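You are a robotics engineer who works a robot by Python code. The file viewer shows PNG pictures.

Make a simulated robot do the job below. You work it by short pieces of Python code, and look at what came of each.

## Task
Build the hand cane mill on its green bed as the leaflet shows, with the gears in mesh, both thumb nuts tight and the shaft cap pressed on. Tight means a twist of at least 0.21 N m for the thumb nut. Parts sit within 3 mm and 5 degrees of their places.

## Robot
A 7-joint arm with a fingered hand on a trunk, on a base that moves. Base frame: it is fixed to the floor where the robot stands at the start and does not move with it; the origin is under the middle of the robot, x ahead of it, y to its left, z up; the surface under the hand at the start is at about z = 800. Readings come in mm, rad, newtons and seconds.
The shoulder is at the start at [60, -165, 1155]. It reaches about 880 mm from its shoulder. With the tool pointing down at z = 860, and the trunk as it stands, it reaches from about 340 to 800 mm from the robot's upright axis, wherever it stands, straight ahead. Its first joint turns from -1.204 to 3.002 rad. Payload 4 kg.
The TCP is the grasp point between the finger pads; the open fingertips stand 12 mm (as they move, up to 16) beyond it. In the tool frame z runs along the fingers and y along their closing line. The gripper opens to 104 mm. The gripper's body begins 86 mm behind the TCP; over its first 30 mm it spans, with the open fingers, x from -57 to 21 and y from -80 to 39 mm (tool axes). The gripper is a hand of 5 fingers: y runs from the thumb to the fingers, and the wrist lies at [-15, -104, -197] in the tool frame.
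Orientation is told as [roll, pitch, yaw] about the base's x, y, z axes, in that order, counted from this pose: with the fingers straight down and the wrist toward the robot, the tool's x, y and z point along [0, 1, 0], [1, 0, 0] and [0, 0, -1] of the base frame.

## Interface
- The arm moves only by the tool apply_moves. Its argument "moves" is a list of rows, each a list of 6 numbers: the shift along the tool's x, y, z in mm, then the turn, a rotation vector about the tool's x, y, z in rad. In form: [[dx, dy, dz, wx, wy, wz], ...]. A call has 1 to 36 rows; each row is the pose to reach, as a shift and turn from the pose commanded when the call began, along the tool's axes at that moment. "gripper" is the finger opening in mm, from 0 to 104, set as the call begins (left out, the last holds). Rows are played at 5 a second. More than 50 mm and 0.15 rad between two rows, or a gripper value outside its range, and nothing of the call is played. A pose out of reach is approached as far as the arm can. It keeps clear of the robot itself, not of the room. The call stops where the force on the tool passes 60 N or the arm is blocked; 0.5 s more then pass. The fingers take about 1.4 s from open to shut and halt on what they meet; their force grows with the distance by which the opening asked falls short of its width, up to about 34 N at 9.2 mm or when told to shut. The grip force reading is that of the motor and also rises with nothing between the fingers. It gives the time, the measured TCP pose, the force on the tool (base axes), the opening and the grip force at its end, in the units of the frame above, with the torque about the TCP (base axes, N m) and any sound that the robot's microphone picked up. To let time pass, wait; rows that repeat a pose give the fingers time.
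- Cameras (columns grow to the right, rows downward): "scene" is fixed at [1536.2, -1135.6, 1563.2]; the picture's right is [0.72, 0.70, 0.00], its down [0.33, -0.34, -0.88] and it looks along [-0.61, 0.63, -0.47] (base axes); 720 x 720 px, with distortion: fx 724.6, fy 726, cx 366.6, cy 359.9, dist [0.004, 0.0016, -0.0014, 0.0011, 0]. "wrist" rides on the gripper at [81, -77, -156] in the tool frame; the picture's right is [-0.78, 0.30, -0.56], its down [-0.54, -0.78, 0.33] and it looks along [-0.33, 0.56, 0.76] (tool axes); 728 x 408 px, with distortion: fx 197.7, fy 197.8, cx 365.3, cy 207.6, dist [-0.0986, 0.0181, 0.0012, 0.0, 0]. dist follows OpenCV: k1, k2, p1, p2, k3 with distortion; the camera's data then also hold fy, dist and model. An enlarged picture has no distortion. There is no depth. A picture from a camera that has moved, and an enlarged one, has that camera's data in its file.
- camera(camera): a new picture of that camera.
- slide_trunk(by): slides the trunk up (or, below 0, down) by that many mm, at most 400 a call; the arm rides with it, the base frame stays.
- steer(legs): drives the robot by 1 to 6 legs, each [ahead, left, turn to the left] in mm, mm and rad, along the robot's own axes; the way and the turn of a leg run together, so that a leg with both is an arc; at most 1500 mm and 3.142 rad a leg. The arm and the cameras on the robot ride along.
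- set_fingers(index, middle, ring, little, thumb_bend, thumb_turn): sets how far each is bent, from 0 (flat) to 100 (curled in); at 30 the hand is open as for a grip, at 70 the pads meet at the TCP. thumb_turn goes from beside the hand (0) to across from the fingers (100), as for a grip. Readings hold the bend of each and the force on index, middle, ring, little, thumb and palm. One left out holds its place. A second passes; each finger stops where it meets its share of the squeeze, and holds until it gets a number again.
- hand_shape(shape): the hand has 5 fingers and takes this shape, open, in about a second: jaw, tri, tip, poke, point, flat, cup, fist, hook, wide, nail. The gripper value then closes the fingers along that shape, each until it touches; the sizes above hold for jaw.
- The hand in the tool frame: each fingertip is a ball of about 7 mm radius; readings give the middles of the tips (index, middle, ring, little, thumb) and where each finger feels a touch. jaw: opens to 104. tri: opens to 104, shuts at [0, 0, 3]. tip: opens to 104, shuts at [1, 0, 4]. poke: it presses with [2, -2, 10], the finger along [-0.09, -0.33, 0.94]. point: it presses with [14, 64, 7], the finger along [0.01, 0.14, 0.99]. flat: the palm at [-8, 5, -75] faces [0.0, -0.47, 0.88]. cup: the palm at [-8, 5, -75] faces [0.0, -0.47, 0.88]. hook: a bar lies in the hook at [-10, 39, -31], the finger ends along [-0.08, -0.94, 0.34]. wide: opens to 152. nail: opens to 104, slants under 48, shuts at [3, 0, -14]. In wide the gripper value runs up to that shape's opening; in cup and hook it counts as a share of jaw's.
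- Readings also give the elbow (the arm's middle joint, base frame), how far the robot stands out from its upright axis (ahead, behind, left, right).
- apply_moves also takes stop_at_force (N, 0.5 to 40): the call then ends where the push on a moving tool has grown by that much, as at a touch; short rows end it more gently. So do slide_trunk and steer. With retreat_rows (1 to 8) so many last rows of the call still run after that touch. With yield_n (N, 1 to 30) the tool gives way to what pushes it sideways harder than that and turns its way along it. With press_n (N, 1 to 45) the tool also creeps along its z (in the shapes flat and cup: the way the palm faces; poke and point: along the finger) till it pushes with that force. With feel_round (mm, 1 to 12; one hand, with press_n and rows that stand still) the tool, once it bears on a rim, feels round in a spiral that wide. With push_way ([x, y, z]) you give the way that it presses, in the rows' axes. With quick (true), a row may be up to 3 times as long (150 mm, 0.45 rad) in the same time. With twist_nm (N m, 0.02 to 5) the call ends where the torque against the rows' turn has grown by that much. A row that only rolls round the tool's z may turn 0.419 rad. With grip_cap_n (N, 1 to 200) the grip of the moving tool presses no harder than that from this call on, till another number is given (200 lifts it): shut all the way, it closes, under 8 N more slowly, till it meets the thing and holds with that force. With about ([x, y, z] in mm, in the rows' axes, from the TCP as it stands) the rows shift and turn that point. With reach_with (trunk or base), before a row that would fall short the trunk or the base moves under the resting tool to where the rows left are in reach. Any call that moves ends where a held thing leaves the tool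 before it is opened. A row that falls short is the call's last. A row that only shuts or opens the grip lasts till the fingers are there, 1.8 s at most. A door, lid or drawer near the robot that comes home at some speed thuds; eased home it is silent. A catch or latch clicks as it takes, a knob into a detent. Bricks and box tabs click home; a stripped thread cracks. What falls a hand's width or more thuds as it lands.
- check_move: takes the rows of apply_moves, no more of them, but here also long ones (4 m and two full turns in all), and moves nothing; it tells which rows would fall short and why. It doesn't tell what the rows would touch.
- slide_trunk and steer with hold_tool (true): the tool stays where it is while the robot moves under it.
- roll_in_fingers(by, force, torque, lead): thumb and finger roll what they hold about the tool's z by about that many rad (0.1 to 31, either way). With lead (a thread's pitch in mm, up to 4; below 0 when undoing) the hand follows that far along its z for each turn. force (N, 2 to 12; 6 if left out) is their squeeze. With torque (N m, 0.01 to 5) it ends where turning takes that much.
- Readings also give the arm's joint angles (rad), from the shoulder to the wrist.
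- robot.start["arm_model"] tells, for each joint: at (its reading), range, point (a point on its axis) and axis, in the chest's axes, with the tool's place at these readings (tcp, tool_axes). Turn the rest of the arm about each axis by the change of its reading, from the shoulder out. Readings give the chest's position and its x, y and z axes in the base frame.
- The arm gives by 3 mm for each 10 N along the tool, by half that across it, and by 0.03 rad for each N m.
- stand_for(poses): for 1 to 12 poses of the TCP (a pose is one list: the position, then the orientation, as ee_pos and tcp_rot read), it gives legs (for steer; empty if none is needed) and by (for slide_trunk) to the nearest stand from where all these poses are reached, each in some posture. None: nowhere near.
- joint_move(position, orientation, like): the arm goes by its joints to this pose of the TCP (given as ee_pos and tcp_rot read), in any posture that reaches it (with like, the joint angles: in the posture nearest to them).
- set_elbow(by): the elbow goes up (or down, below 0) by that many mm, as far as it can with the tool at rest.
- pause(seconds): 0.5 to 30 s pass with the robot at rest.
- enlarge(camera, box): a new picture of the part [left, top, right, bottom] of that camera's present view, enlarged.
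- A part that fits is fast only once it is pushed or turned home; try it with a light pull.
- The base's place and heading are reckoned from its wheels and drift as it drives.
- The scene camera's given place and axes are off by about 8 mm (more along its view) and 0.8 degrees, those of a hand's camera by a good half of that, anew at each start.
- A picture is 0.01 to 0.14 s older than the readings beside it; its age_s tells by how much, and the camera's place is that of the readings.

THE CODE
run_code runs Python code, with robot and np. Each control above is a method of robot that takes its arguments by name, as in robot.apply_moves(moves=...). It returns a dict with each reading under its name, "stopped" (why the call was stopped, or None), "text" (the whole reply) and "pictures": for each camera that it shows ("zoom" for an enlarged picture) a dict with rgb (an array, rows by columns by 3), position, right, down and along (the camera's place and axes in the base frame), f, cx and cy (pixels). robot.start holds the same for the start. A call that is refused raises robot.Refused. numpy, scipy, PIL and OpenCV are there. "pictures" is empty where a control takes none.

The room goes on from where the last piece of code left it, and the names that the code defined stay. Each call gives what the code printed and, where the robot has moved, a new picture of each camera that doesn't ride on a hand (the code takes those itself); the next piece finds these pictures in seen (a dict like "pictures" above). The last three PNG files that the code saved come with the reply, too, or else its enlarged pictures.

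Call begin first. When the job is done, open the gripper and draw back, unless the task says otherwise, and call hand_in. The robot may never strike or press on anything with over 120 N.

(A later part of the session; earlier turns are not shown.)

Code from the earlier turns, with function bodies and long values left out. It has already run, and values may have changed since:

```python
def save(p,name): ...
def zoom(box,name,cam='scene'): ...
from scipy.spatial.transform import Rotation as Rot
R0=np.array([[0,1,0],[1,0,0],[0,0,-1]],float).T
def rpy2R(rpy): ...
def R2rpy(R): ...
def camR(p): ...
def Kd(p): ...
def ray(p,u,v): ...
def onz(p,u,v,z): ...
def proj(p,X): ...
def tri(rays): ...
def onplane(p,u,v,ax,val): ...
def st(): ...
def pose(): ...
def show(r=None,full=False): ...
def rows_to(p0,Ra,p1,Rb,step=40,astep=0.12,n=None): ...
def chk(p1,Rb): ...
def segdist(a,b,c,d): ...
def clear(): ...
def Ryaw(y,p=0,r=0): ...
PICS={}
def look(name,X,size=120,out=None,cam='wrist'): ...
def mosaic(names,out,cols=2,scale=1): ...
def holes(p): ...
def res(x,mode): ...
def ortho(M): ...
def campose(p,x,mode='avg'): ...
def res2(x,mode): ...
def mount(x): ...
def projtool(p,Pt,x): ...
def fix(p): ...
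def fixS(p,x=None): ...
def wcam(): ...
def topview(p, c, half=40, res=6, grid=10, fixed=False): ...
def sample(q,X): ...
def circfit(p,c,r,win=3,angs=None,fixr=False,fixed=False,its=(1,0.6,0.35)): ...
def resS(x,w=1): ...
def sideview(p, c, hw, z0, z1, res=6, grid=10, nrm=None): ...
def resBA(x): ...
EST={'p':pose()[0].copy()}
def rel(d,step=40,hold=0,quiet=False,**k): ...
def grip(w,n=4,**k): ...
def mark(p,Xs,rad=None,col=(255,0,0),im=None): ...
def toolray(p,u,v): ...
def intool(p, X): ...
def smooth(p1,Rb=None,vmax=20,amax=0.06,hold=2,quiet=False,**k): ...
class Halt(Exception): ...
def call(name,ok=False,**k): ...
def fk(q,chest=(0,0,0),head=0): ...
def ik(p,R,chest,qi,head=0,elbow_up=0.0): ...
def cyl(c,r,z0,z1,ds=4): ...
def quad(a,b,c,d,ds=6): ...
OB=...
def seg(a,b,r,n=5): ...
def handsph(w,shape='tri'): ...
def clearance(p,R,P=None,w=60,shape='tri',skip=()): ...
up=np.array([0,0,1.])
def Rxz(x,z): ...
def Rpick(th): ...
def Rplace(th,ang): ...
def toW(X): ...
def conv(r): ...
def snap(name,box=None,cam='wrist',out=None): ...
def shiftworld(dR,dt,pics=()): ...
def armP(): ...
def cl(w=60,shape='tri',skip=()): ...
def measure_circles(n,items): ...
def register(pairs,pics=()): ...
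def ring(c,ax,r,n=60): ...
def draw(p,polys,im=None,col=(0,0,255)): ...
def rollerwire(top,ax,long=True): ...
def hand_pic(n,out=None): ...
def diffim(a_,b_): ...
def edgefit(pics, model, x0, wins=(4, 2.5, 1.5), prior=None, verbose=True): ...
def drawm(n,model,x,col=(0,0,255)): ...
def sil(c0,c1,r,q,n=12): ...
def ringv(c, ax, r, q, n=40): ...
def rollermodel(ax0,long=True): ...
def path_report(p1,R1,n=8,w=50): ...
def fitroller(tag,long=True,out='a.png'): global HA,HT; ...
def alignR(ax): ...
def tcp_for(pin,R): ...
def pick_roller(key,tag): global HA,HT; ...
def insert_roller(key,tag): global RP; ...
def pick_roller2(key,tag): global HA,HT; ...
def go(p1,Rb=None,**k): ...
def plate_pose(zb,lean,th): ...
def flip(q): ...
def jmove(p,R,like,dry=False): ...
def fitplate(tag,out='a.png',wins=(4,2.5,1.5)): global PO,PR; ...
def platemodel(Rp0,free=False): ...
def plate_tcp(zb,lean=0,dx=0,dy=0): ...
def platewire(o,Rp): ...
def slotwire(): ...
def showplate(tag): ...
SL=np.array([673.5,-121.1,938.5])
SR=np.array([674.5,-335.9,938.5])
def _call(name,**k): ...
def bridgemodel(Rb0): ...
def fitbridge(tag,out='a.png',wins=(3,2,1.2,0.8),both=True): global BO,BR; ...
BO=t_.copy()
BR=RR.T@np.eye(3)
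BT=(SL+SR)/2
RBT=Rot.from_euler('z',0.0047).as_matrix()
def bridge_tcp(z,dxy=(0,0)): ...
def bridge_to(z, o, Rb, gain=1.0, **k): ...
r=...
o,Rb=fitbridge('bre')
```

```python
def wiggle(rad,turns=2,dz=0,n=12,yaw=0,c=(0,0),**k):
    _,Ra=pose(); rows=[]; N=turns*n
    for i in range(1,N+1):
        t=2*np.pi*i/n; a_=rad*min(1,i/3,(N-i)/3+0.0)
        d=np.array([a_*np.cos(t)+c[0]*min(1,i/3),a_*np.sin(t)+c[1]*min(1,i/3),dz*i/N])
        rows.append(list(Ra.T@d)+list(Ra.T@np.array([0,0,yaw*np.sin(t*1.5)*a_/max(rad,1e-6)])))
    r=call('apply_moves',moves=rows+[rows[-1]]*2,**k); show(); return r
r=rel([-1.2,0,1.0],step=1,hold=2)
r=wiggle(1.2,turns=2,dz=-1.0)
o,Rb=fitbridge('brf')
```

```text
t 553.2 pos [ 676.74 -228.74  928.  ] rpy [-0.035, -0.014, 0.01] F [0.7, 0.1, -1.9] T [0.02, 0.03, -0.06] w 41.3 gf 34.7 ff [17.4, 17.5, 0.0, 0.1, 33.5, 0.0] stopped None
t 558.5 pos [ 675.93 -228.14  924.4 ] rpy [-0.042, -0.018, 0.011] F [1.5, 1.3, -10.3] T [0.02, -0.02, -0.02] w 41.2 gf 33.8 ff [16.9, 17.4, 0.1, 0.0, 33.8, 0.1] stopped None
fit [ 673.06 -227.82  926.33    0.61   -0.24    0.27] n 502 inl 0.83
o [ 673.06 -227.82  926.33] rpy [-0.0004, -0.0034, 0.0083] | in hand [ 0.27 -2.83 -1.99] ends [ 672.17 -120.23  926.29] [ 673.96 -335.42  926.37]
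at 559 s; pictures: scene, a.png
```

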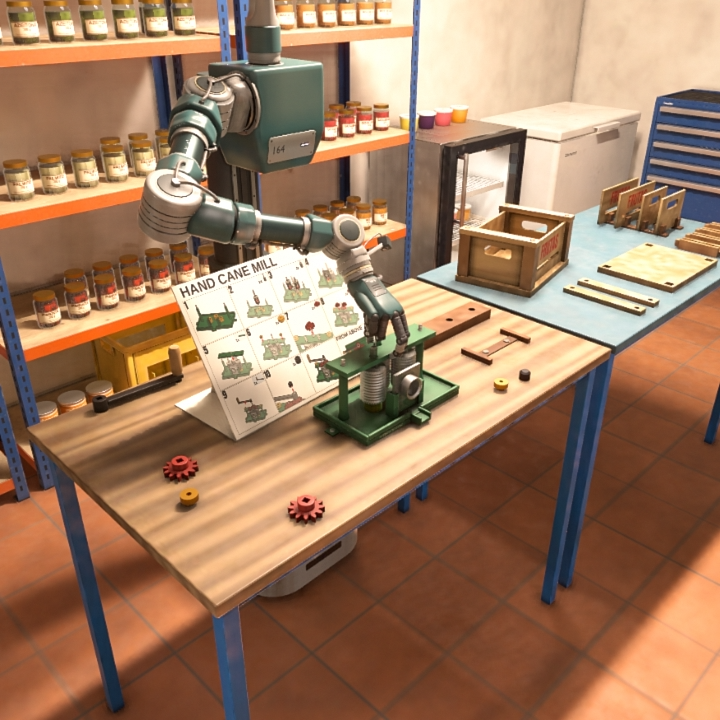

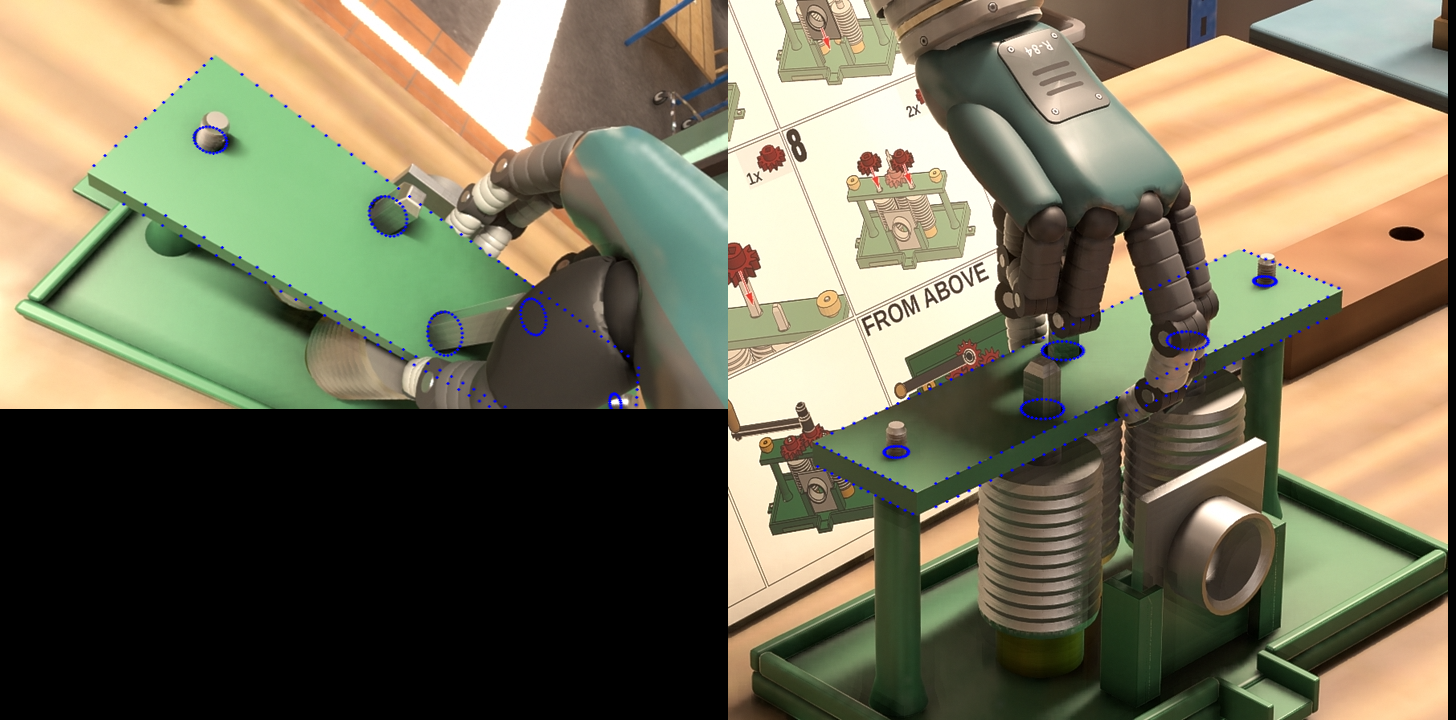

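```python
for i in range(7):
    r=rel([0.2 if i==0 else 0,0,-2],step=1,hold=2)
    if r['force'][2]>-2: break
o,Rb=fitbridge('brg')
if o[2]<923:
    grip(72,n=5)
    rel([0,0,75],step=8,stop_at_force=4)
    go([690,-228,1050],R0,quiet=True)
    go([720,-290,1060],R0,quiet=True)
    look('brh',[674,-228,921],330); look('brhs',[674,-228,900],150,cam='scene')
    m=bridgemodel(Rb); x=edgefit(['brh','brhs'],m,np.r_[o,0,0,0],wins=(3,2,1.2,0.8)); print(m.fr(x)[0],Rot.from_matrix(m.fr(x)[1]).as_euler('xyz')*1000)
    mosaic([drawm('brh',m,x),drawm('brhs',m,x)],'b.png')
```

```text
t 559.6 pos [ 674.84 -228.55  921.5 ] rpy [-0.042, -0.016, 0.011] F [-1.0, 0.3, -10.3] T [-0.01, -0.01, 0.0] w 41.2 gf 33.9 ff [16.6, 17.0, 0.0, 0.0, 34.1, 0.1] stopped None
t 560.5 pos [ 676.53 -228.14  920.5 ] rpy [-0.042, -0.016, 0.011] F [0.3, -0.3, -9.4] T [0.0, -0.03, -0.03] w 41.2 gf 34.1 ff [16.7, 16.8, 0.0, 0.0, 34.1, 0.0] stopped None
t 561.5 pos [ 673.74 -228.76  918.1 ] rpy [-0.042, -0.018, 0.011] F [0.5, 1.5, -8.7] T [0.05, 0.0, -0.02] w 41.2 gf 34.5 ff [16.9, 17.2, 0.1, 0.0, 33.8, 0.0] stopped None
t 562.4 pos [ 673.64 -228.66  917.9 ] rpy [-0.042, -0.016, 0.011] F [0.9, -1.0, -6.5] T [0.01, 0.04, -0.01] w 41.2 gf 33.6 ff [17.0, 17.4, 0.1, 0.1, 33.7, 0.1] stopped None
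t 563.3 pos [ 674.93 -227.95  918.4 ] rpy [-0.04, -0.016, 0.011] F [-0.9, -1.8, 0.4] T [0.01, 0.08, -0.08] w 41.2 gf 33.5 ff [16.4, 16.9, 0.1, 0.1, 34.6, 0.1] stopped None
fit [ 673.19 -228.25  920.21   -0.23    0.63    0.12] n 494 inl 0.83
o [ 673.19 -228.25  920.21] rpy [-0.0006, 0.0049, 0.0096] | in hand [-0.35 -1.71 -1.82] ends [ 672.16 -120.65  920.14] [ 674.22 -335.84  920.28]
t 566.2 pos [ 674.43 -228.25  918.9 ] rpy [-0.042, -0.016, 0.013] F [-0.4, -0.1, -0.4] T [-0.01, 0.0, 0.03] w 71.5 gf 0.0 ff [0.0, 0.0, 0.0, 0.1, 0.0, 0.0] stopped None
  tips [[9.4, 42.7, 4.2], [-9.0, 43.0, 4.5], [-24.7, -6.5, -55.5], [-35.6, -8.1, -62.4], [-0.2, -43.6, 3.2]]
t 569.6 pos [ 677.44 -228.73  989.8 ] rpy [-0.042, -0.016, 0.011] F [0.2, -0.2, -1.1] T [0.01, 0.03, -0.01] w 71.5 gf 0.0 ff [0.0, 0.0, 0.0, 0.0, 0.1, 0.1] stopped None
fit [ 673.09 -228.12  920.06   -0.01    0.27    0.01] n 603 inl 0.89
[ 673.09 -228.12  920.06] [-0.76  7.65  9.66]
at 572 s; pictures: scene, a.png, b.png
```

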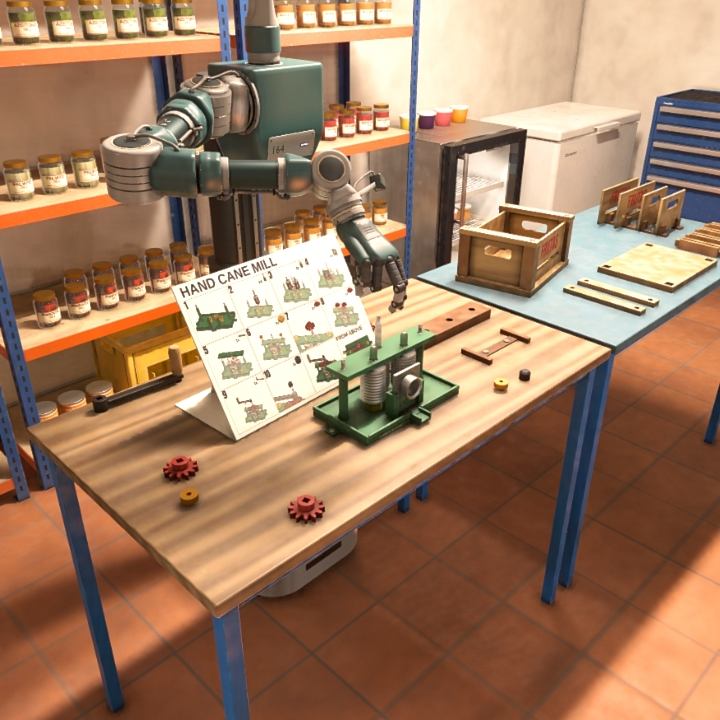

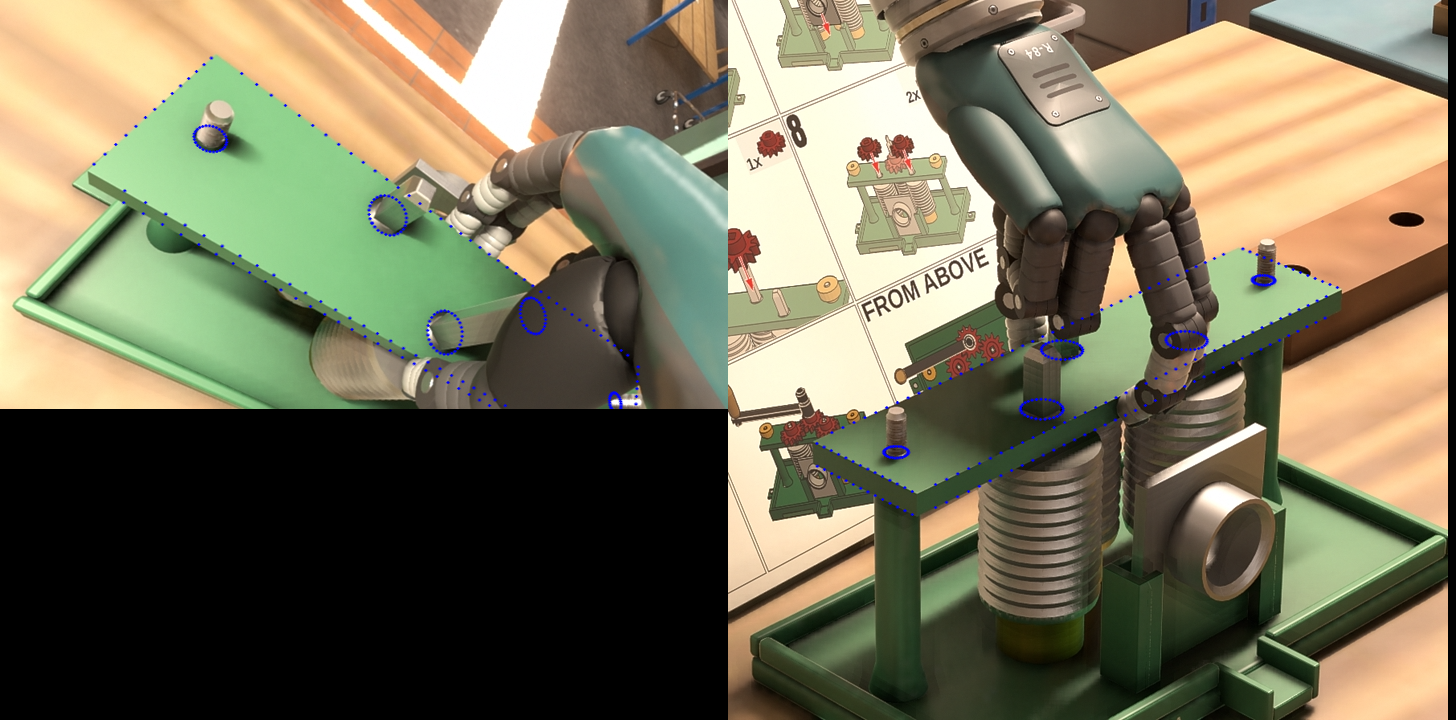

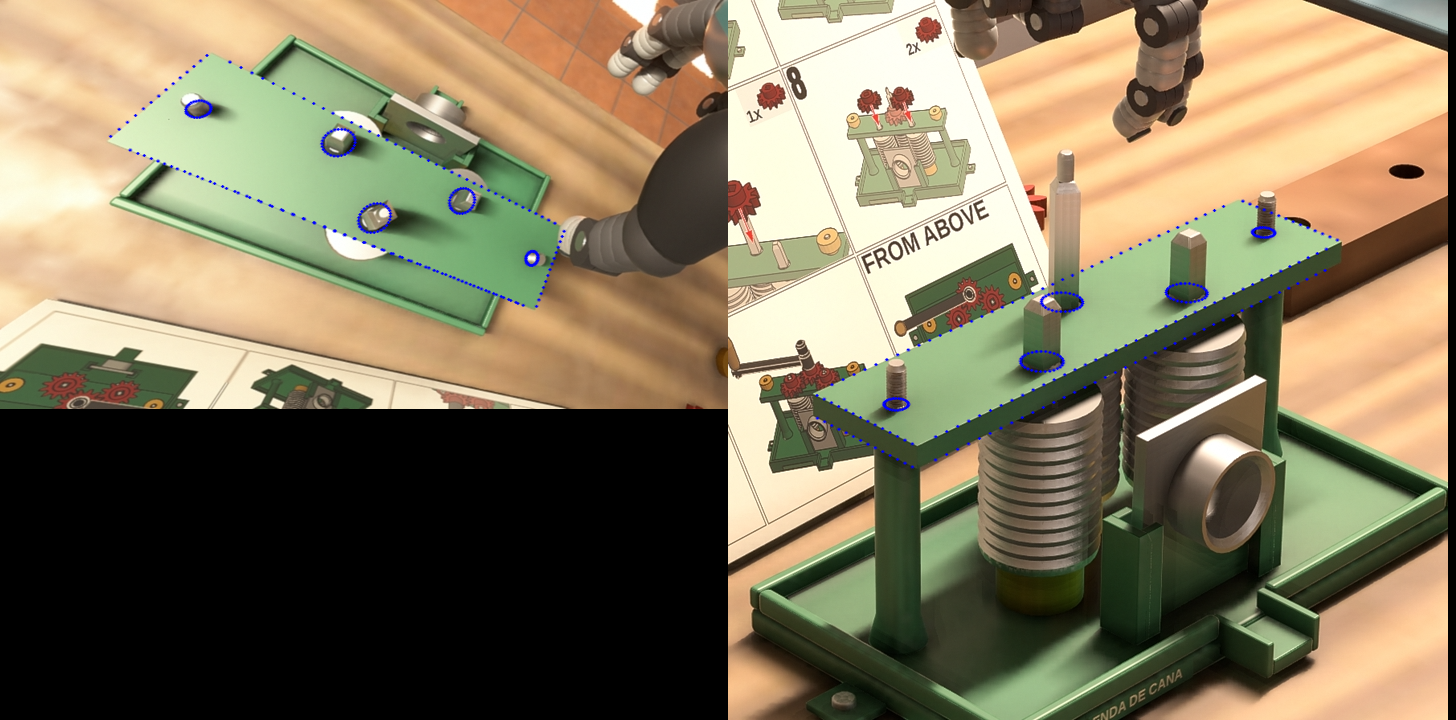

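```python
BRO=np.array([673.1,-228.2,920.1])
OB['bridge']=quad([645,-353,920],[703,-353,920],[703,-104,920],[645,-104,920],4)
call('hand_shape',shape='tip')
go([780,-150,1040],R0,gripper=46,quiet=True)
r=call('slide_trunk',by=-40); show()
go([830,-70,950],Ryaw(0.2)); print(cl(46,'tip'))
look('nb1',[825,20,815],200)
go([840,-30,900],Ryaw(0.3)); print(cl(46,'tip'))
look('nb2',[825,20,815],200)
look('nbs',[825,20,815],60,'b.png',cam='scene')
mosaic(['nb1','nb2'],'a.png',cols=1)
```

```text
t 575.5 pos [ 781.11 -146.96 1000.7 ] rpy [-0.001, 0.001, -0.004] F [1.4, 0.8, -0.6] T [-0.01, -0.01, -0.02] w 45.7 gf 0.1 ff [0.0, 0.1, 0.0, 0.0, 0.0, 0.0] stopped None
t 576.6 pos [828.84 -72.75 950.5 ] rpy [0.004, -0.002, 0.201] F [0.2, -0.1, -0.1] T [0.03, 0.0, 0.0] w 45.7 gf 0.1 ff [0.0, 0.1, 0.1, 0.0, 0.0, 0.1] stopped None
  err 3.03 0.0047 fore 178 elbow [534.0, -356.0, 1193.0] q [1.307, 0.316, -1.545, 1.26, -2.318, 1.012, -2.176] chest 1279.9999999999998
{'bridge': (91, 'hand'), 'leaf': (103, 'upper'), 'postL': (109, 'hand')}
t 577.6 pos [838.86 -30.29 899.3 ] rpy [0.0, -0.002, 0.297] F [0.1, -0.3, 0.3] T [-0.02, 0.0, -0.03] w 45.7 gf 0.0 ff [0.0, 0.0, 0.1, 0.1, 0.1, 0.1] stopped None
  err 1.37 0.0032 fore 164 elbow [533.0, -308.0, 1173.0] q [1.246, 0.168, -1.576, 1.033, -2.302, 0.866, -2.299] chest 1279.9999999999998
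{'table': (85, 'hand'), 'leaf': (87, 'upper'), 'bed': (94, 'hand')}
at 578 s; pictures: scene, b.png, a.png
```

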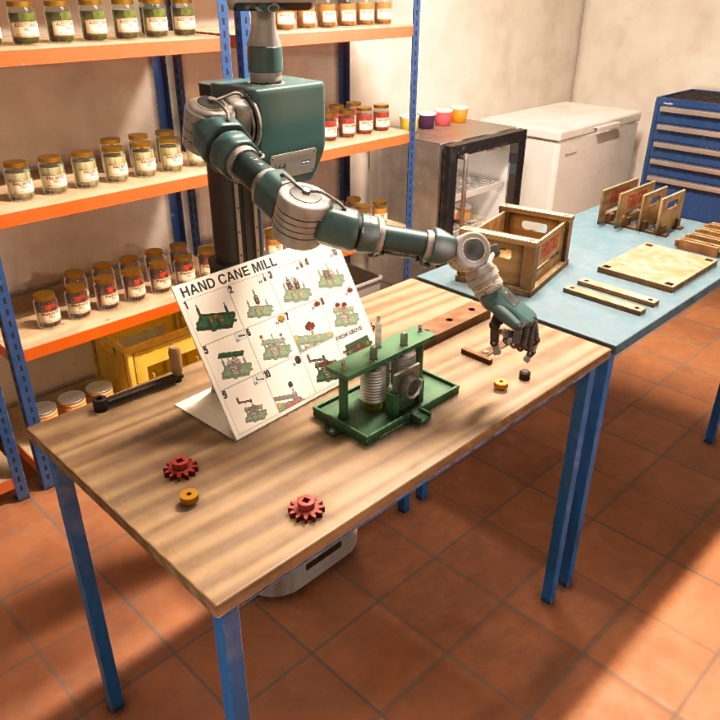

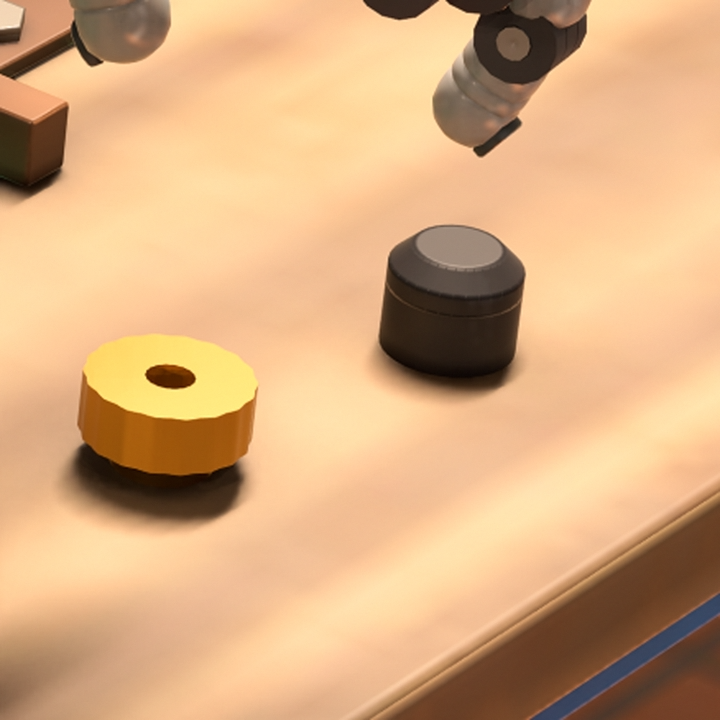

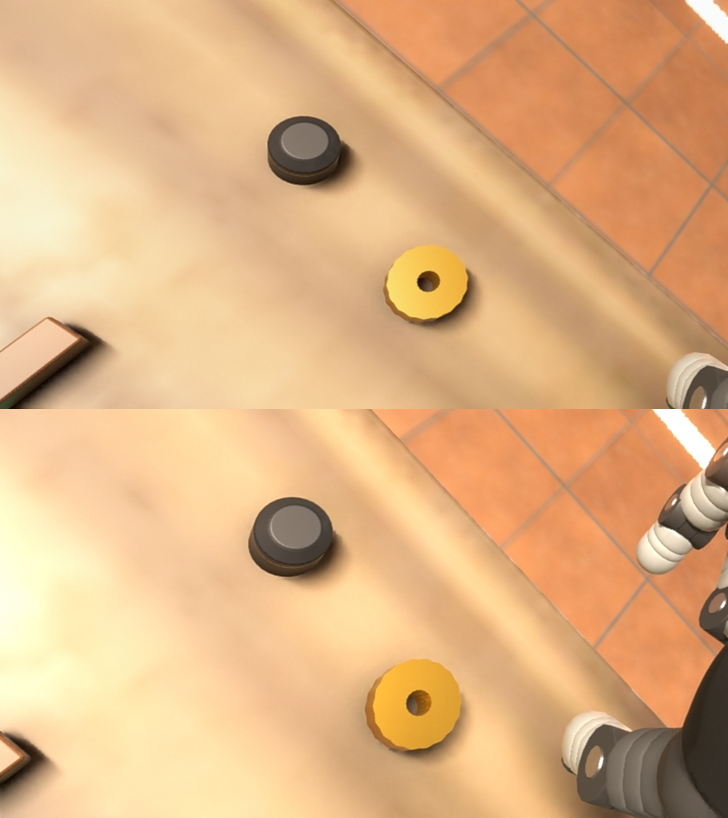

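```python
n1,n2,ns=[fix(PICS[n]) for n in ('nb1','nb2','nbs')]
NB,e=tri([ray(n1,428,281),ray(n2,418,294),ray(ns,170,376)]); print(NB,e)
CP,e=tri([ray(n1,303,141),ray(n2,294,116),ray(ns,459,246)]); print(CP,e)
for n in ('nb1','nb2','nbs'): print(circfit(PICS[n],NB,4,1.5),circfit(PICS[n],NB,14.5,2),circfit(PICS[n],CP,7.5,1.5))
mosaic([sideview(PICS['nbs'],c,20,790,835,12,5) for c in (NB,CP)],'a.png')
```

```text
[807.72 -12.53 818.09] [0.6663636213586609, 0.41851364913052613, 0.39661439332057585]
[818.45  58.39 820.71] [0.3304862125001499, 0.4055111503420845, 0.37199704866927796]
(array([808.48, -12.55, 818.09]), np.float64(4.207142613166265), 1.0) (array([808.41, -12.59, 818.09]), np.float64(14.768428487754253), 1.0) (array([819.29,  58.05, 820.71]), np.float64(7.556107739429349), 1.0)
(array([807.59, -12.25, 818.09]), np.float64(4.238313144439454), 1.0) (array([807.53, -12.23, 818.09]), np.float64(14.703758084465964), 0.9833333333333333) (array([818.46,  58.14, 820.71]), np.float64(7.533246526021681), 1.0)
(array([807.47, -12.85, 818.09]), np.float64(4.248688484311026), 1.0) (array([807.47, -12.86, 818.09]), np.float64(14.76302259187631), 0.9666666666666667) (array([818.13,  58.17, 820.71]), np.float64(7.855735158468354), 0.9166666666666666)
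at 578 s; pictures: a.png
```

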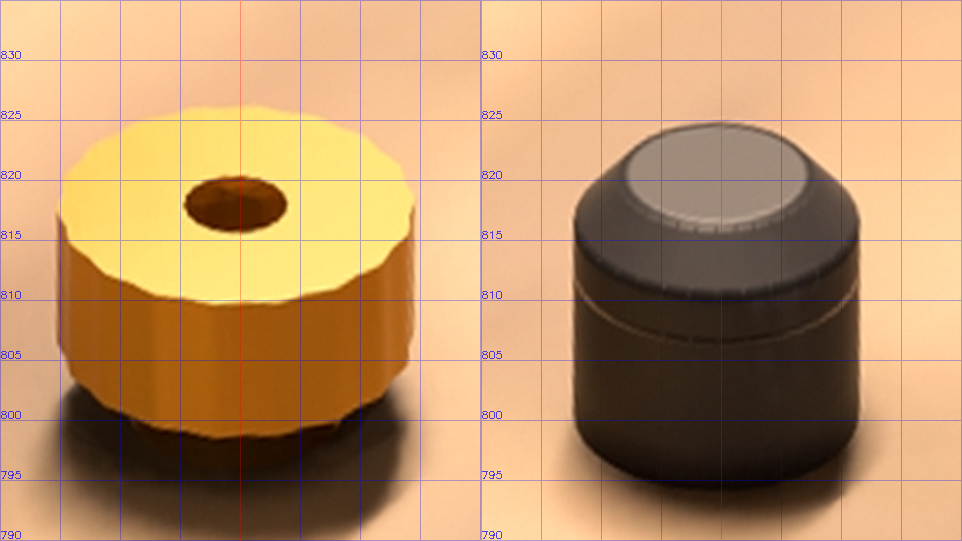

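```python
def hover_center(X,R,rad,tag,zs,size=150,win=3):
    c=np.array(X,float)
    for i,z in enumerate(zs):
        r=go([c[0],c[1],z],R,step=8,stop_at_force=3,quiet=True); assert not r['stopped']
        p=look(f'{tag}{i}',c,size); c1,r_,q=circfit(p,c,rad,win,its=(1,1,0.6,0.35)); t=intool(p,c1); print(c1,round(r_,2),round(q,2),'tool',t)
        if q>0.55: c=c1
    return c,t
RN=Ryaw(0.25)
c,t=hover_center(NB,RN,14.75,'nh',[870,836])
_,RR=pose(); d=RR@np.array([t[0]-0.3,t[1]+0.3,t[2]+5.5-3.6]); print(d)
r=rel(d,step=4,hold=2,stop_at_force=3)
p=look('nh2',c,130,'a.png'); c1,r_,q=circfit(p,c,14.75,2); print(c1,r_,q,intool(p,c1))
grip(0,n=8,grip_cap_n=9)
rel([0,0,10],step=3,hold=2)
p=look('nh3',c+[0,0,10],130,'b.png'); c1,r_,q=circfit(p,c+[0,0,10],14.75,2); print(c1,r_,q,intool(p,c1))
look('nh3s',c+[0,0,10],60,'c.png',cam='scene')
```

```text
[807.34 -11.76 818.09] 14.72 0.94 tool [ 2.76 -0.37 52.05]
[807.31 -11.62 818.09] 14.66 0.93 tool [ 1.06 -0.   18.74]
[  0.02   0.7  -20.65]
t 584.7 pos [807.74 -10.59 816.6 ] rpy [-0.004, 0.005, 0.251] F [-0.7, 0.2, 0.3] T [-0.02, -0.01, 0.04] w 45.7 gf 0.0 ff [0.1, 0.0, 0.1, 0.1, 0.0, 0.0] stopped None
[807.44 -11.5  818.09] 14.728299876096555 0.9583333333333334 [-0.6   0.33 -2.1 ]
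t 587.5 pos [807.84 -10.99 815.3 ] rpy [-0.008, 0.004, 0.252] F [0.0, 0.2, 0.3] T [-0.01, 0.05, -0.01] w 23.7 gf 9.1 ff [8.7, 0.0, 0.0, 0.0, 8.6, 0.0] stopped None
  tips [[0.1, 17.2, 4.2], [-8.8, -2.4, -59.2], [-25.3, -4.9, -65.5], [-37.0, -6.1, -69.9], [-0.1, -21.1, 3.1]]
t 588.8 pos [808.35 -12.78 826.6 ] rpy [-0.008, 0.004, 0.252] F [-0.5, -0.2, -0.7] T [-0.02, -0.02, 0.0] w 23.7 gf 8.8 ff [8.6, 0.0, 0.1, 0.0, 8.7, 0.0] stopped None
[806.97 -13.47 828.09] 14.747024662658498 0.9083333333333333 [-0.14 -0.85 -1.63]
at 589 s; pictures: scene, a.png, b.png, c.png
```

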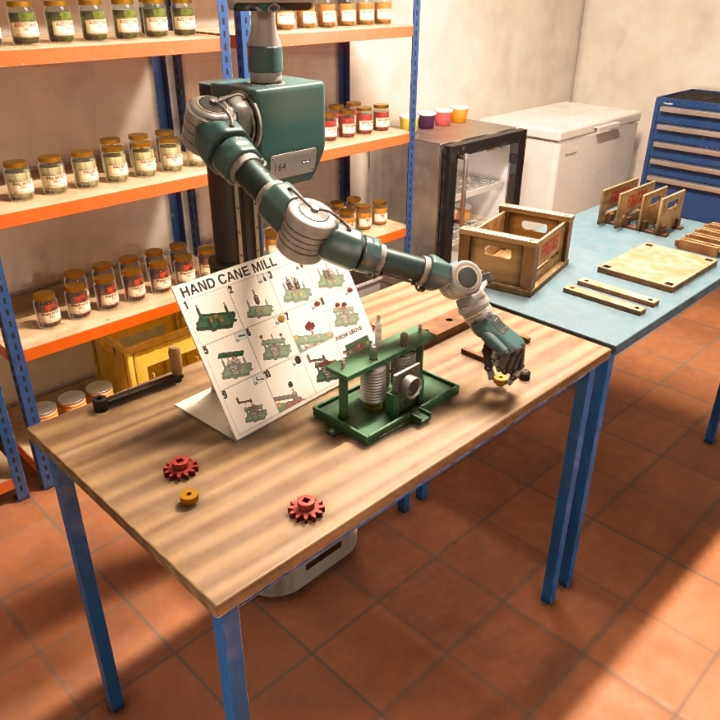

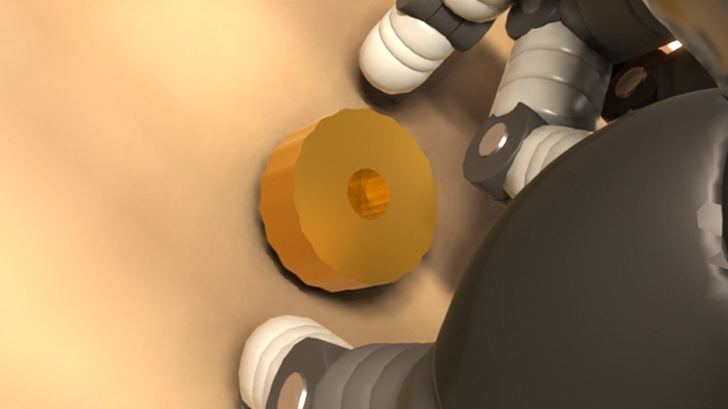

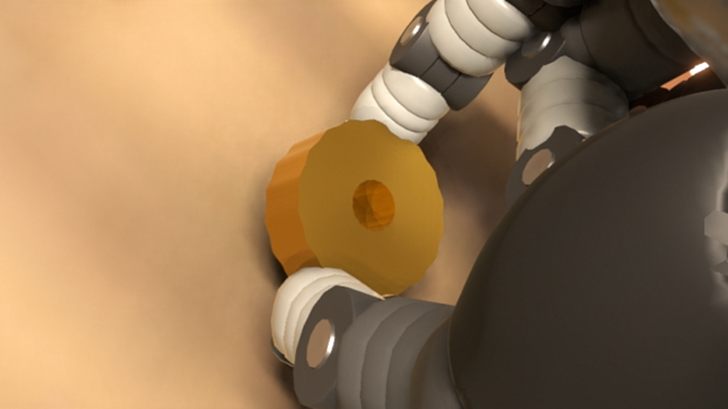

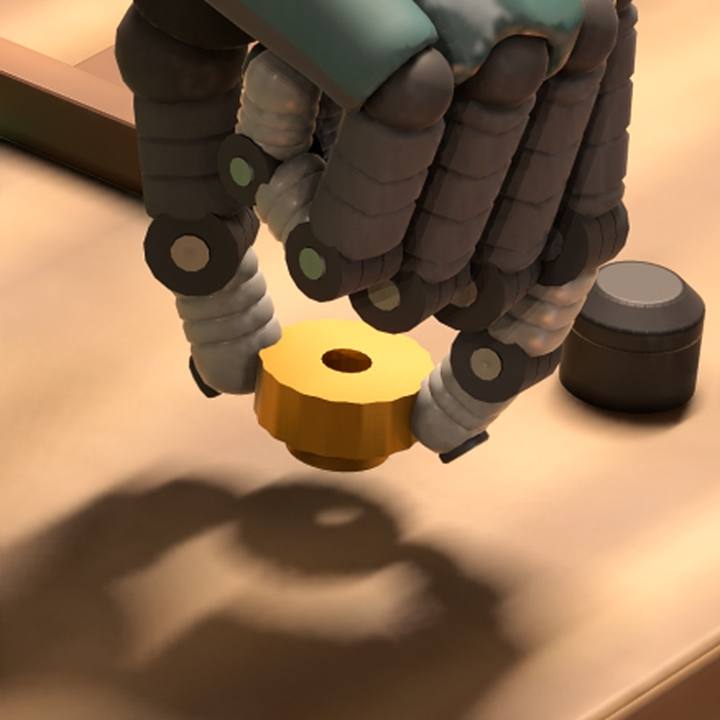

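```python
def discmodel(ax0,rings):
    # rings: (depth below top, radius, kind) kind: 't' top face ring, 'b' lower rim, 's' silhouette to depth2
    u=np.cross(ax0,[0,1,0.]); u/=np.linalg.norm(u); v=np.cross(ax0,u)
    def axis(x): ax=ax0+u*x[3]/100+v*x[4]/100; return ax/np.linalg.norm(ax)
    def m(x,q):
        ax=axis(x); top=x[:3]; M=[]
        for rg in rings:
            if rg[2]=='t': P=ring(top-rg[0]*ax,ax,rg[1],48); M.append((P,np.ones(48,bool)))
            elif rg[2]=='b': M.append(ringv(top-rg[0]*ax,-ax,rg[1],q,48))
            elif rg[2]=='bs':
                P,vis=ringv(top-rg[0]*ax,-ax,rg[1],q,48); vv=q['position']-(top-rg[0]*ax); vv-=(vv@ax)*ax; vv/=np.linalg.norm(vv)
                M.append((P,vis&((P-(top-rg[0]*ax))@vv>0.5*rg[1])&(q['cam']=='scene')))
        return M
    m.axis=axis
    return m
NUT=[(0,14.75,'t'),(0,4.22,'t'),(11,14.75,'b'),(17,9.5,'bs')]
def fitdisc(tag,rings,out='a.png',wsize=150,ssize=60,wins=(3,2,1.2,0.8),extra=None):
    global DT,DA
    pp,RR=pose(); c=pp+RR@DT; look(tag,c-[0,0,8],wsize); look(tag+'s',c-[0,0,8],ssize,cam='scene')
    m=discmodel(RR@DA,rings); x=edgefit([tag,tag+'s'],m,np.r_[c,0,0],wins=wins,prior=[3,3,3,8,8]); ax=m.axis(x)
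    ims=[drawm(n,m,x) for n in (tag,tag+'s')]
    if extra: ims=[draw(PICS[n],extra,im,(255,0,0)) for n,im in zip((tag,tag+'s'),ims)]
    mosaic(ims,out)
    DT=RR.T@(x[:3]-pp); DA=RR.T@ax; print('top',x[:3],'axis',np.round(ax,3).tolist(),'| in hand',DT,np.round(DA,3).tolist())
    return x[:3],ax
DT=np.array([-0.1,-1.2,-1.6]); DA=np.array([0,0,-1.])
smooth([805,-15,975],RN,vmax=20)
smooth([675,-121,975],R0,vmax=18); print(cl(30,'tip'))
smooth([674.5,-121,960],R0,vmax=6)
top,ax=fitdisc('nl1',NUT,extra=[ring(SL,up,3)])
```

```text
t 591.7 pos [804.87 -15.21 975.2 ] rpy [-0.001, -0.003, 0.252] F [-0.1, -0.7, 0.1] T [0.04, -0.01, 0.0] w 23.7 gf 8.4 ff [8.5, 0.0, 0.0, 0.0, 8.5, 0.1] stopped None
  err 0.32 0.004 fore 190 elbow [539.0, -331.0, 1203.0] q [1.349, 0.232, -1.545, 1.306, -2.316, 1.091, -2.135] chest 1276.0999999999997
t 595.2 pos [ 674.25 -121.65  973.5 ] rpy [0.005, 0.005, 0.001] F [0.6, 0.4, -0.3] T [-0.02, 0.02, 0.0] w 21.5 gf 8.9 ff [8.6, 0.0, 0.0, 0.0, 8.6, 0.1] stopped None
  err 1.8 0.0072 fore 156 elbow [499.0, -447.0, 1194.0] q [1.276, 0.597, -1.56, 1.974, -2.498, 1.433, -1.676] chest 1278.2999999999997
{'postL': (27, 'hand'), 'bridge': (41, 'hand'), 'rear': (49, 'hand')}
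t 596.5 pos [ 675.54 -120.54  960.3 ] rpy [-0.001, -0.002, -0.008] F [-0.5, 0.1, -0.7] T [-0.02, -0.01, 0.01] w 21.5 gf 8.7 ff [8.6, 0.0, 0.0, 0.1, 8.7, 0.0] stopped None
  err 1.18 0.0079 fore 149 elbow [497.0, -442.0, 1187.0] q [1.255, 0.585, -1.58, 1.958, -2.536, 1.426, -1.655] chest 1278.2999999999997
fit [ 674.78 -120.81  961.8    -0.79    1.77] n 235 inl 0.81
top [ 674.78 -120.81  961.8 ] axis [0.006, -0.017, 1.0] | in hand [-0.28 -0.75 -1.5 ] [-0.018, 0.008, -1.0]
at 597 s; pictures: scene, a.png
```

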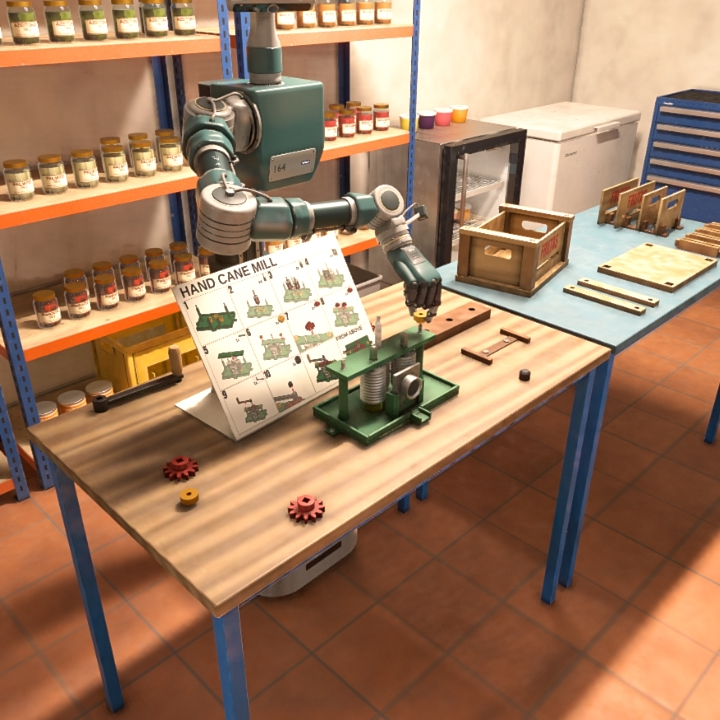

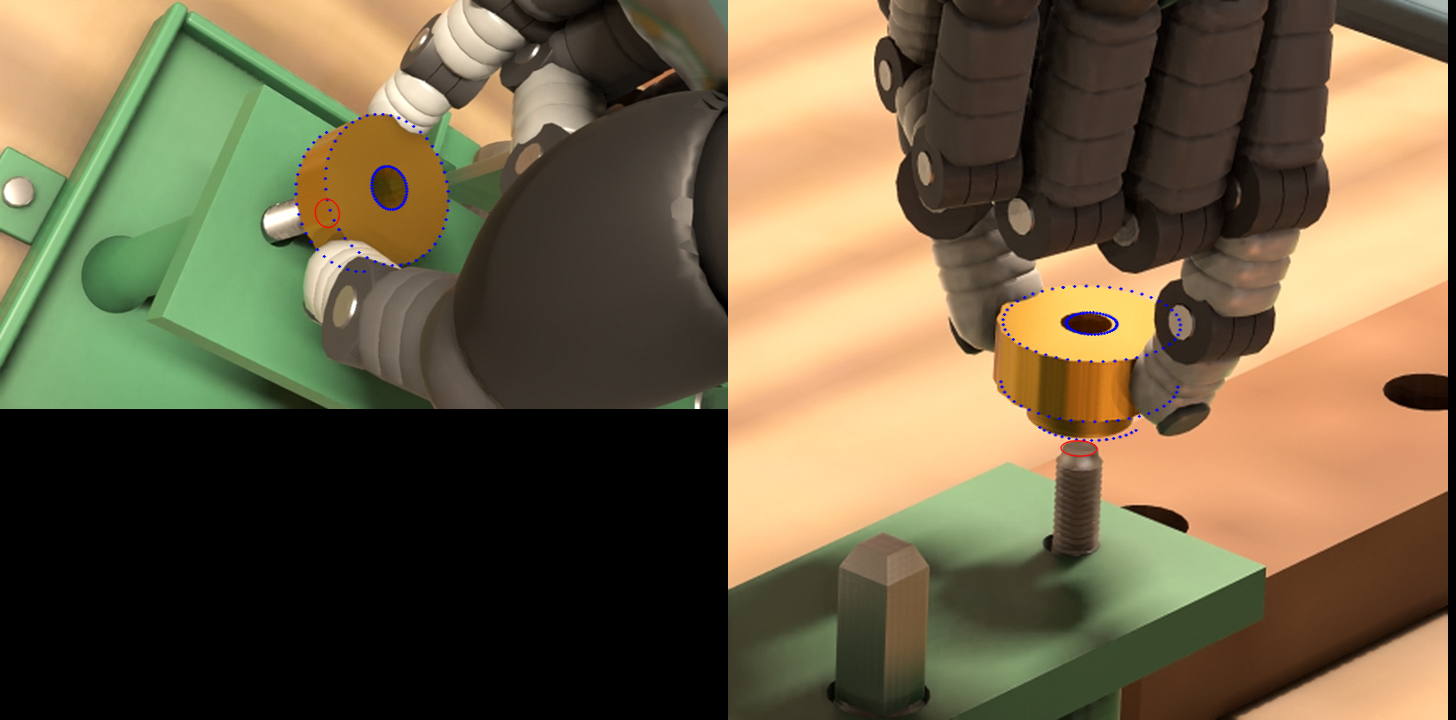

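```python
print(pose())
print(DT, DA, SL)
```

```text
(array([ 675.54, -120.54,  960.3 ]), array([[ 0.01,  1.  ,  0.  ],
       [ 1.  , -0.01, -0.  ],
       [-0.  ,  0.  , -1.  ]]))
[-0.28 -0.75 -1.5 ] [-0.02  0.01 -1.  ] [ 673.5 -121.1  938.5]
at 597 s; pictures: none, as the robot has not moved
```

```python
stud=np.vstack([ring(SL,4.0),ring(SL-[0,0,10],4.0)])
top,ax=fitdisc('nb5',NUT,'a.png',extra=stud)
print(st()['text'])
print(NUT)
```

```text
Traceback (most recent call last):
  File "code98", line 1, in <module>
    stud=np.vstack([ring(SL,4.0),ring(SL-[0,0,10],4.0)])
                    ~~~~^^^^^^^^
TypeError: ring() missing 1 required positional argument: 'r'
at 597 s; pictures: none, as the robot has not moved
```

```python
print(st()['text'])
```

```text
t: 596.5
ee_pos: [670.2, -122.3, 960.3]
tcp_rot: [-0.001, -0.002, -0.014]
force: [-0.5, 0.1, -0.7]
mean force: [-0.34, 0.5, -0.66]
ft_torque: [-0.02, -0.01, 0.01]
width: 21.5
gripper_force: 8.7
shape: tip
bend: [60.0, 100.0, 100.0, 100.0, 60.0, 100.0]
finger forces: [8.6, 0.0, 0.0, 0.1, 8.7, 0.0]
fingertips: [[0.2, 17.6, 5.0], [-8.7, -3.0, -59.2], [-25.1, -4.2, -64.6], [-37.5, -5.4, -70.0], [-0.3, -19.3, 2.9]]
touch: [[0.1, 14.0, 3.8], -, -, -, [-0.2, -14.1, 2.3]]
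joint angles: [1.255, 0.585, -1.58, 1.958, -2.536, 1.426, -1.655]
elbow: [489.7, -442.5, 1186.7]
joints allow a turn about the tool's z of: [5.061, -1.047]
trunk travel left (down, up): [-773.0, 137.0]
robot x, y, heading: [143.6, -115.5, 0.018]
stands out: [569.0, 240.0, 240.0, 399.0]
chest position: [147.1, -115.6, 1278.3]
chest axes: [[0.9999, 0.0171, -0.0027], [-0.0171, 0.9999, 0.002], [0.0028, -0.002, 1.0]]
at 597 s; pictures: none, as the robot has not moved
```

```python
stud=[ring(SL,up,2.9),ring(SL-[0,0,1.1],up,4.0),ring(SL-[0,0,10],up,4.0)]
go(EST['p']+np.array([-0.9,-0.2,-2.5]),R0,stop_at_force=3)
top,ax=fitdisc('nb5',NUT,'a.png',extra=stud)
print(top-ax*17-SL)
```

```text
t 597.3 pos [ 673.54 -121.06  958.2 ] rpy [-0.004, -0.003, 0.0] F [0.6, 0.0, -0.5] T [-0.02, -0.05, -0.02] w 21.5 gf 9.1 ff [8.7, 0.0, 0.0, 0.0, 8.7, 0.0] stopped None
  err 0.71 0.005 fore 148 elbow [494.0, -444.0, 1187.0] q [1.25, 0.588, -1.583, 1.958, -2.539, 1.415, -1.662] chest 1278.2999999999997
fit [ 672.99 -121.43  959.27   -2.19   -1.29] n 244 inl 0.93
top [ 672.99 -121.43  959.27] axis [0.027, -0.001, 1.0] | in hand [-0.37 -0.55 -1.07] [-0.005, 0.03, -1.0]
[-0.97 -0.32  3.78]
at 597 s; pictures: scene, a.png
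```

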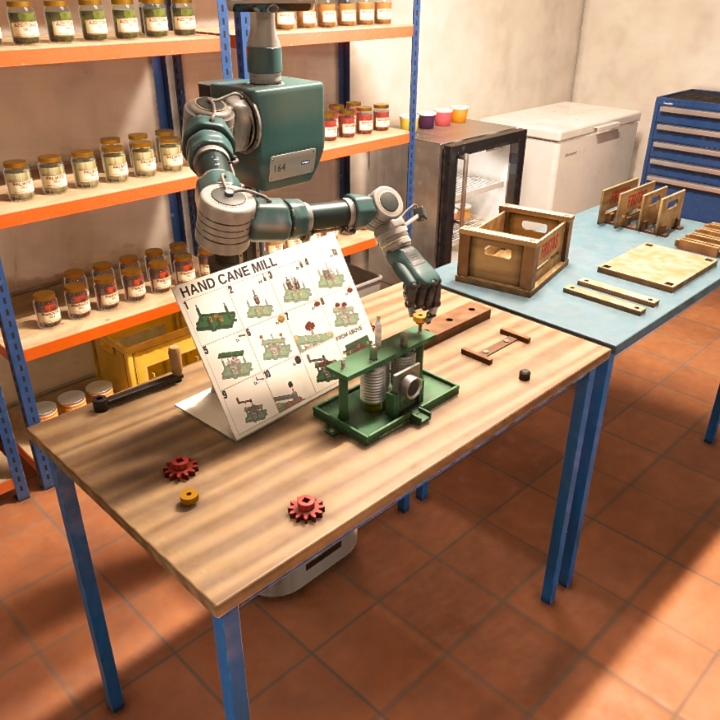

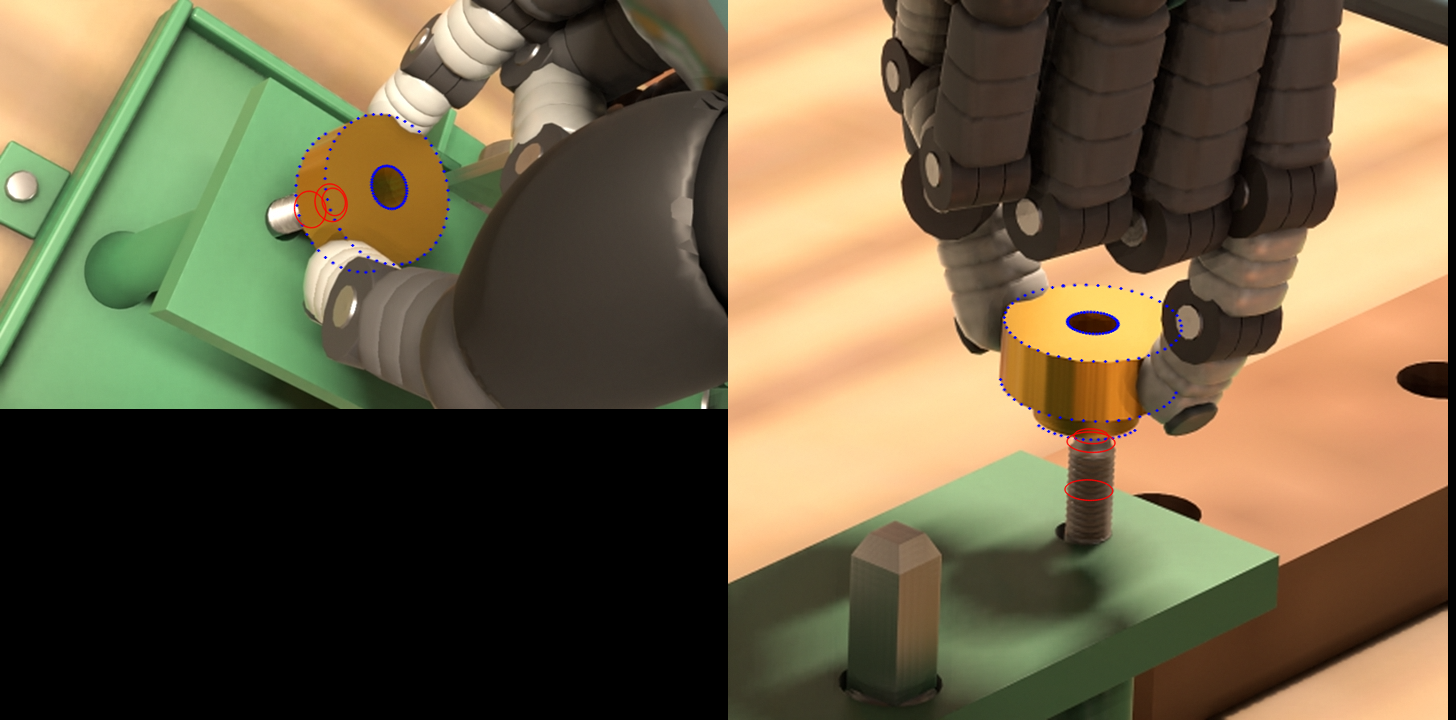

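```python
r=go(EST['p']+np.array([0.6,0.3,-2]),R0,stop_at_force=3)
r=rel([0,0,-8],step=0.7,stop_at_force=1.5)
print(r['text'][:400])
top,ax=fitdisc('nb6',NUT,'a.png',extra=stud)
print(top-ax*17-SL)
```

```text
t 598.1 pos [ 673.44 -120.96  955.5 ] rpy [0.006, 0.007, 0.0] F [0.5, -0.3, -0.8] T [0.01, 0.03, 0.0] w 21.5 gf 9.2 ff [8.7, 0.0, 0.0, 0.1, 8.7, 0.1] stopped None
  err 1.02 0.0092 fore 142 elbow [492.0, -444.0, 1183.0] q [1.246, 0.592, -1.58, 1.955, -2.532, 1.407, -1.662] chest 1278.2999999999997
t 600.7 pos [ 674.24 -119.95  947.3 ] rpy [0.006, 0.007, 0.0] F [0.7, 0.0, 0.2] T [0.03, 0.0, 0.03] w 21.3 gf 9.5 ff [8.9, 0.0, 0.0, 0.1, 9.0, 0.1] stopped None
t: 600.7
ee_pos: [668.9, -121.7, 947.3]
tcp_rot: [0.006, 0.007, -0.006]
force: [0.7, 0.0, 0.2]
ft_torque: [0.03, 0.0, 0.03]
width: 21.3
gripper_force: 9.5
shape: tip
bend: [60.0, 100.0, 100.0, 100.0, 60.0, 100.0]
finger forces: [8.9, 0.0, 0.0, 0.1, 9.0, 0.1]
fingertips: [[0.4, 18.6, 3.7], [-8.7, -3.0, -59.2], [-25.1, -4.2, -64.6], [-37.5, -5.4, -70.0], [-0.3, -19.3, 2.9]]
touch: [[0.3, 13.8, 4.1],
fit [ 672.8  -120.35  949.57    0.81    2.57] n 243 inl 0.94
top [ 672.8  -120.35  949.57] axis [0.029, -0.036, 0.999] | in hand [-0.38 -1.45 -2.26] [-0.03, 0.022, -0.999]
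[-1.19  1.37 -5.91]
at 601 s; pictures: scene, a.png
```

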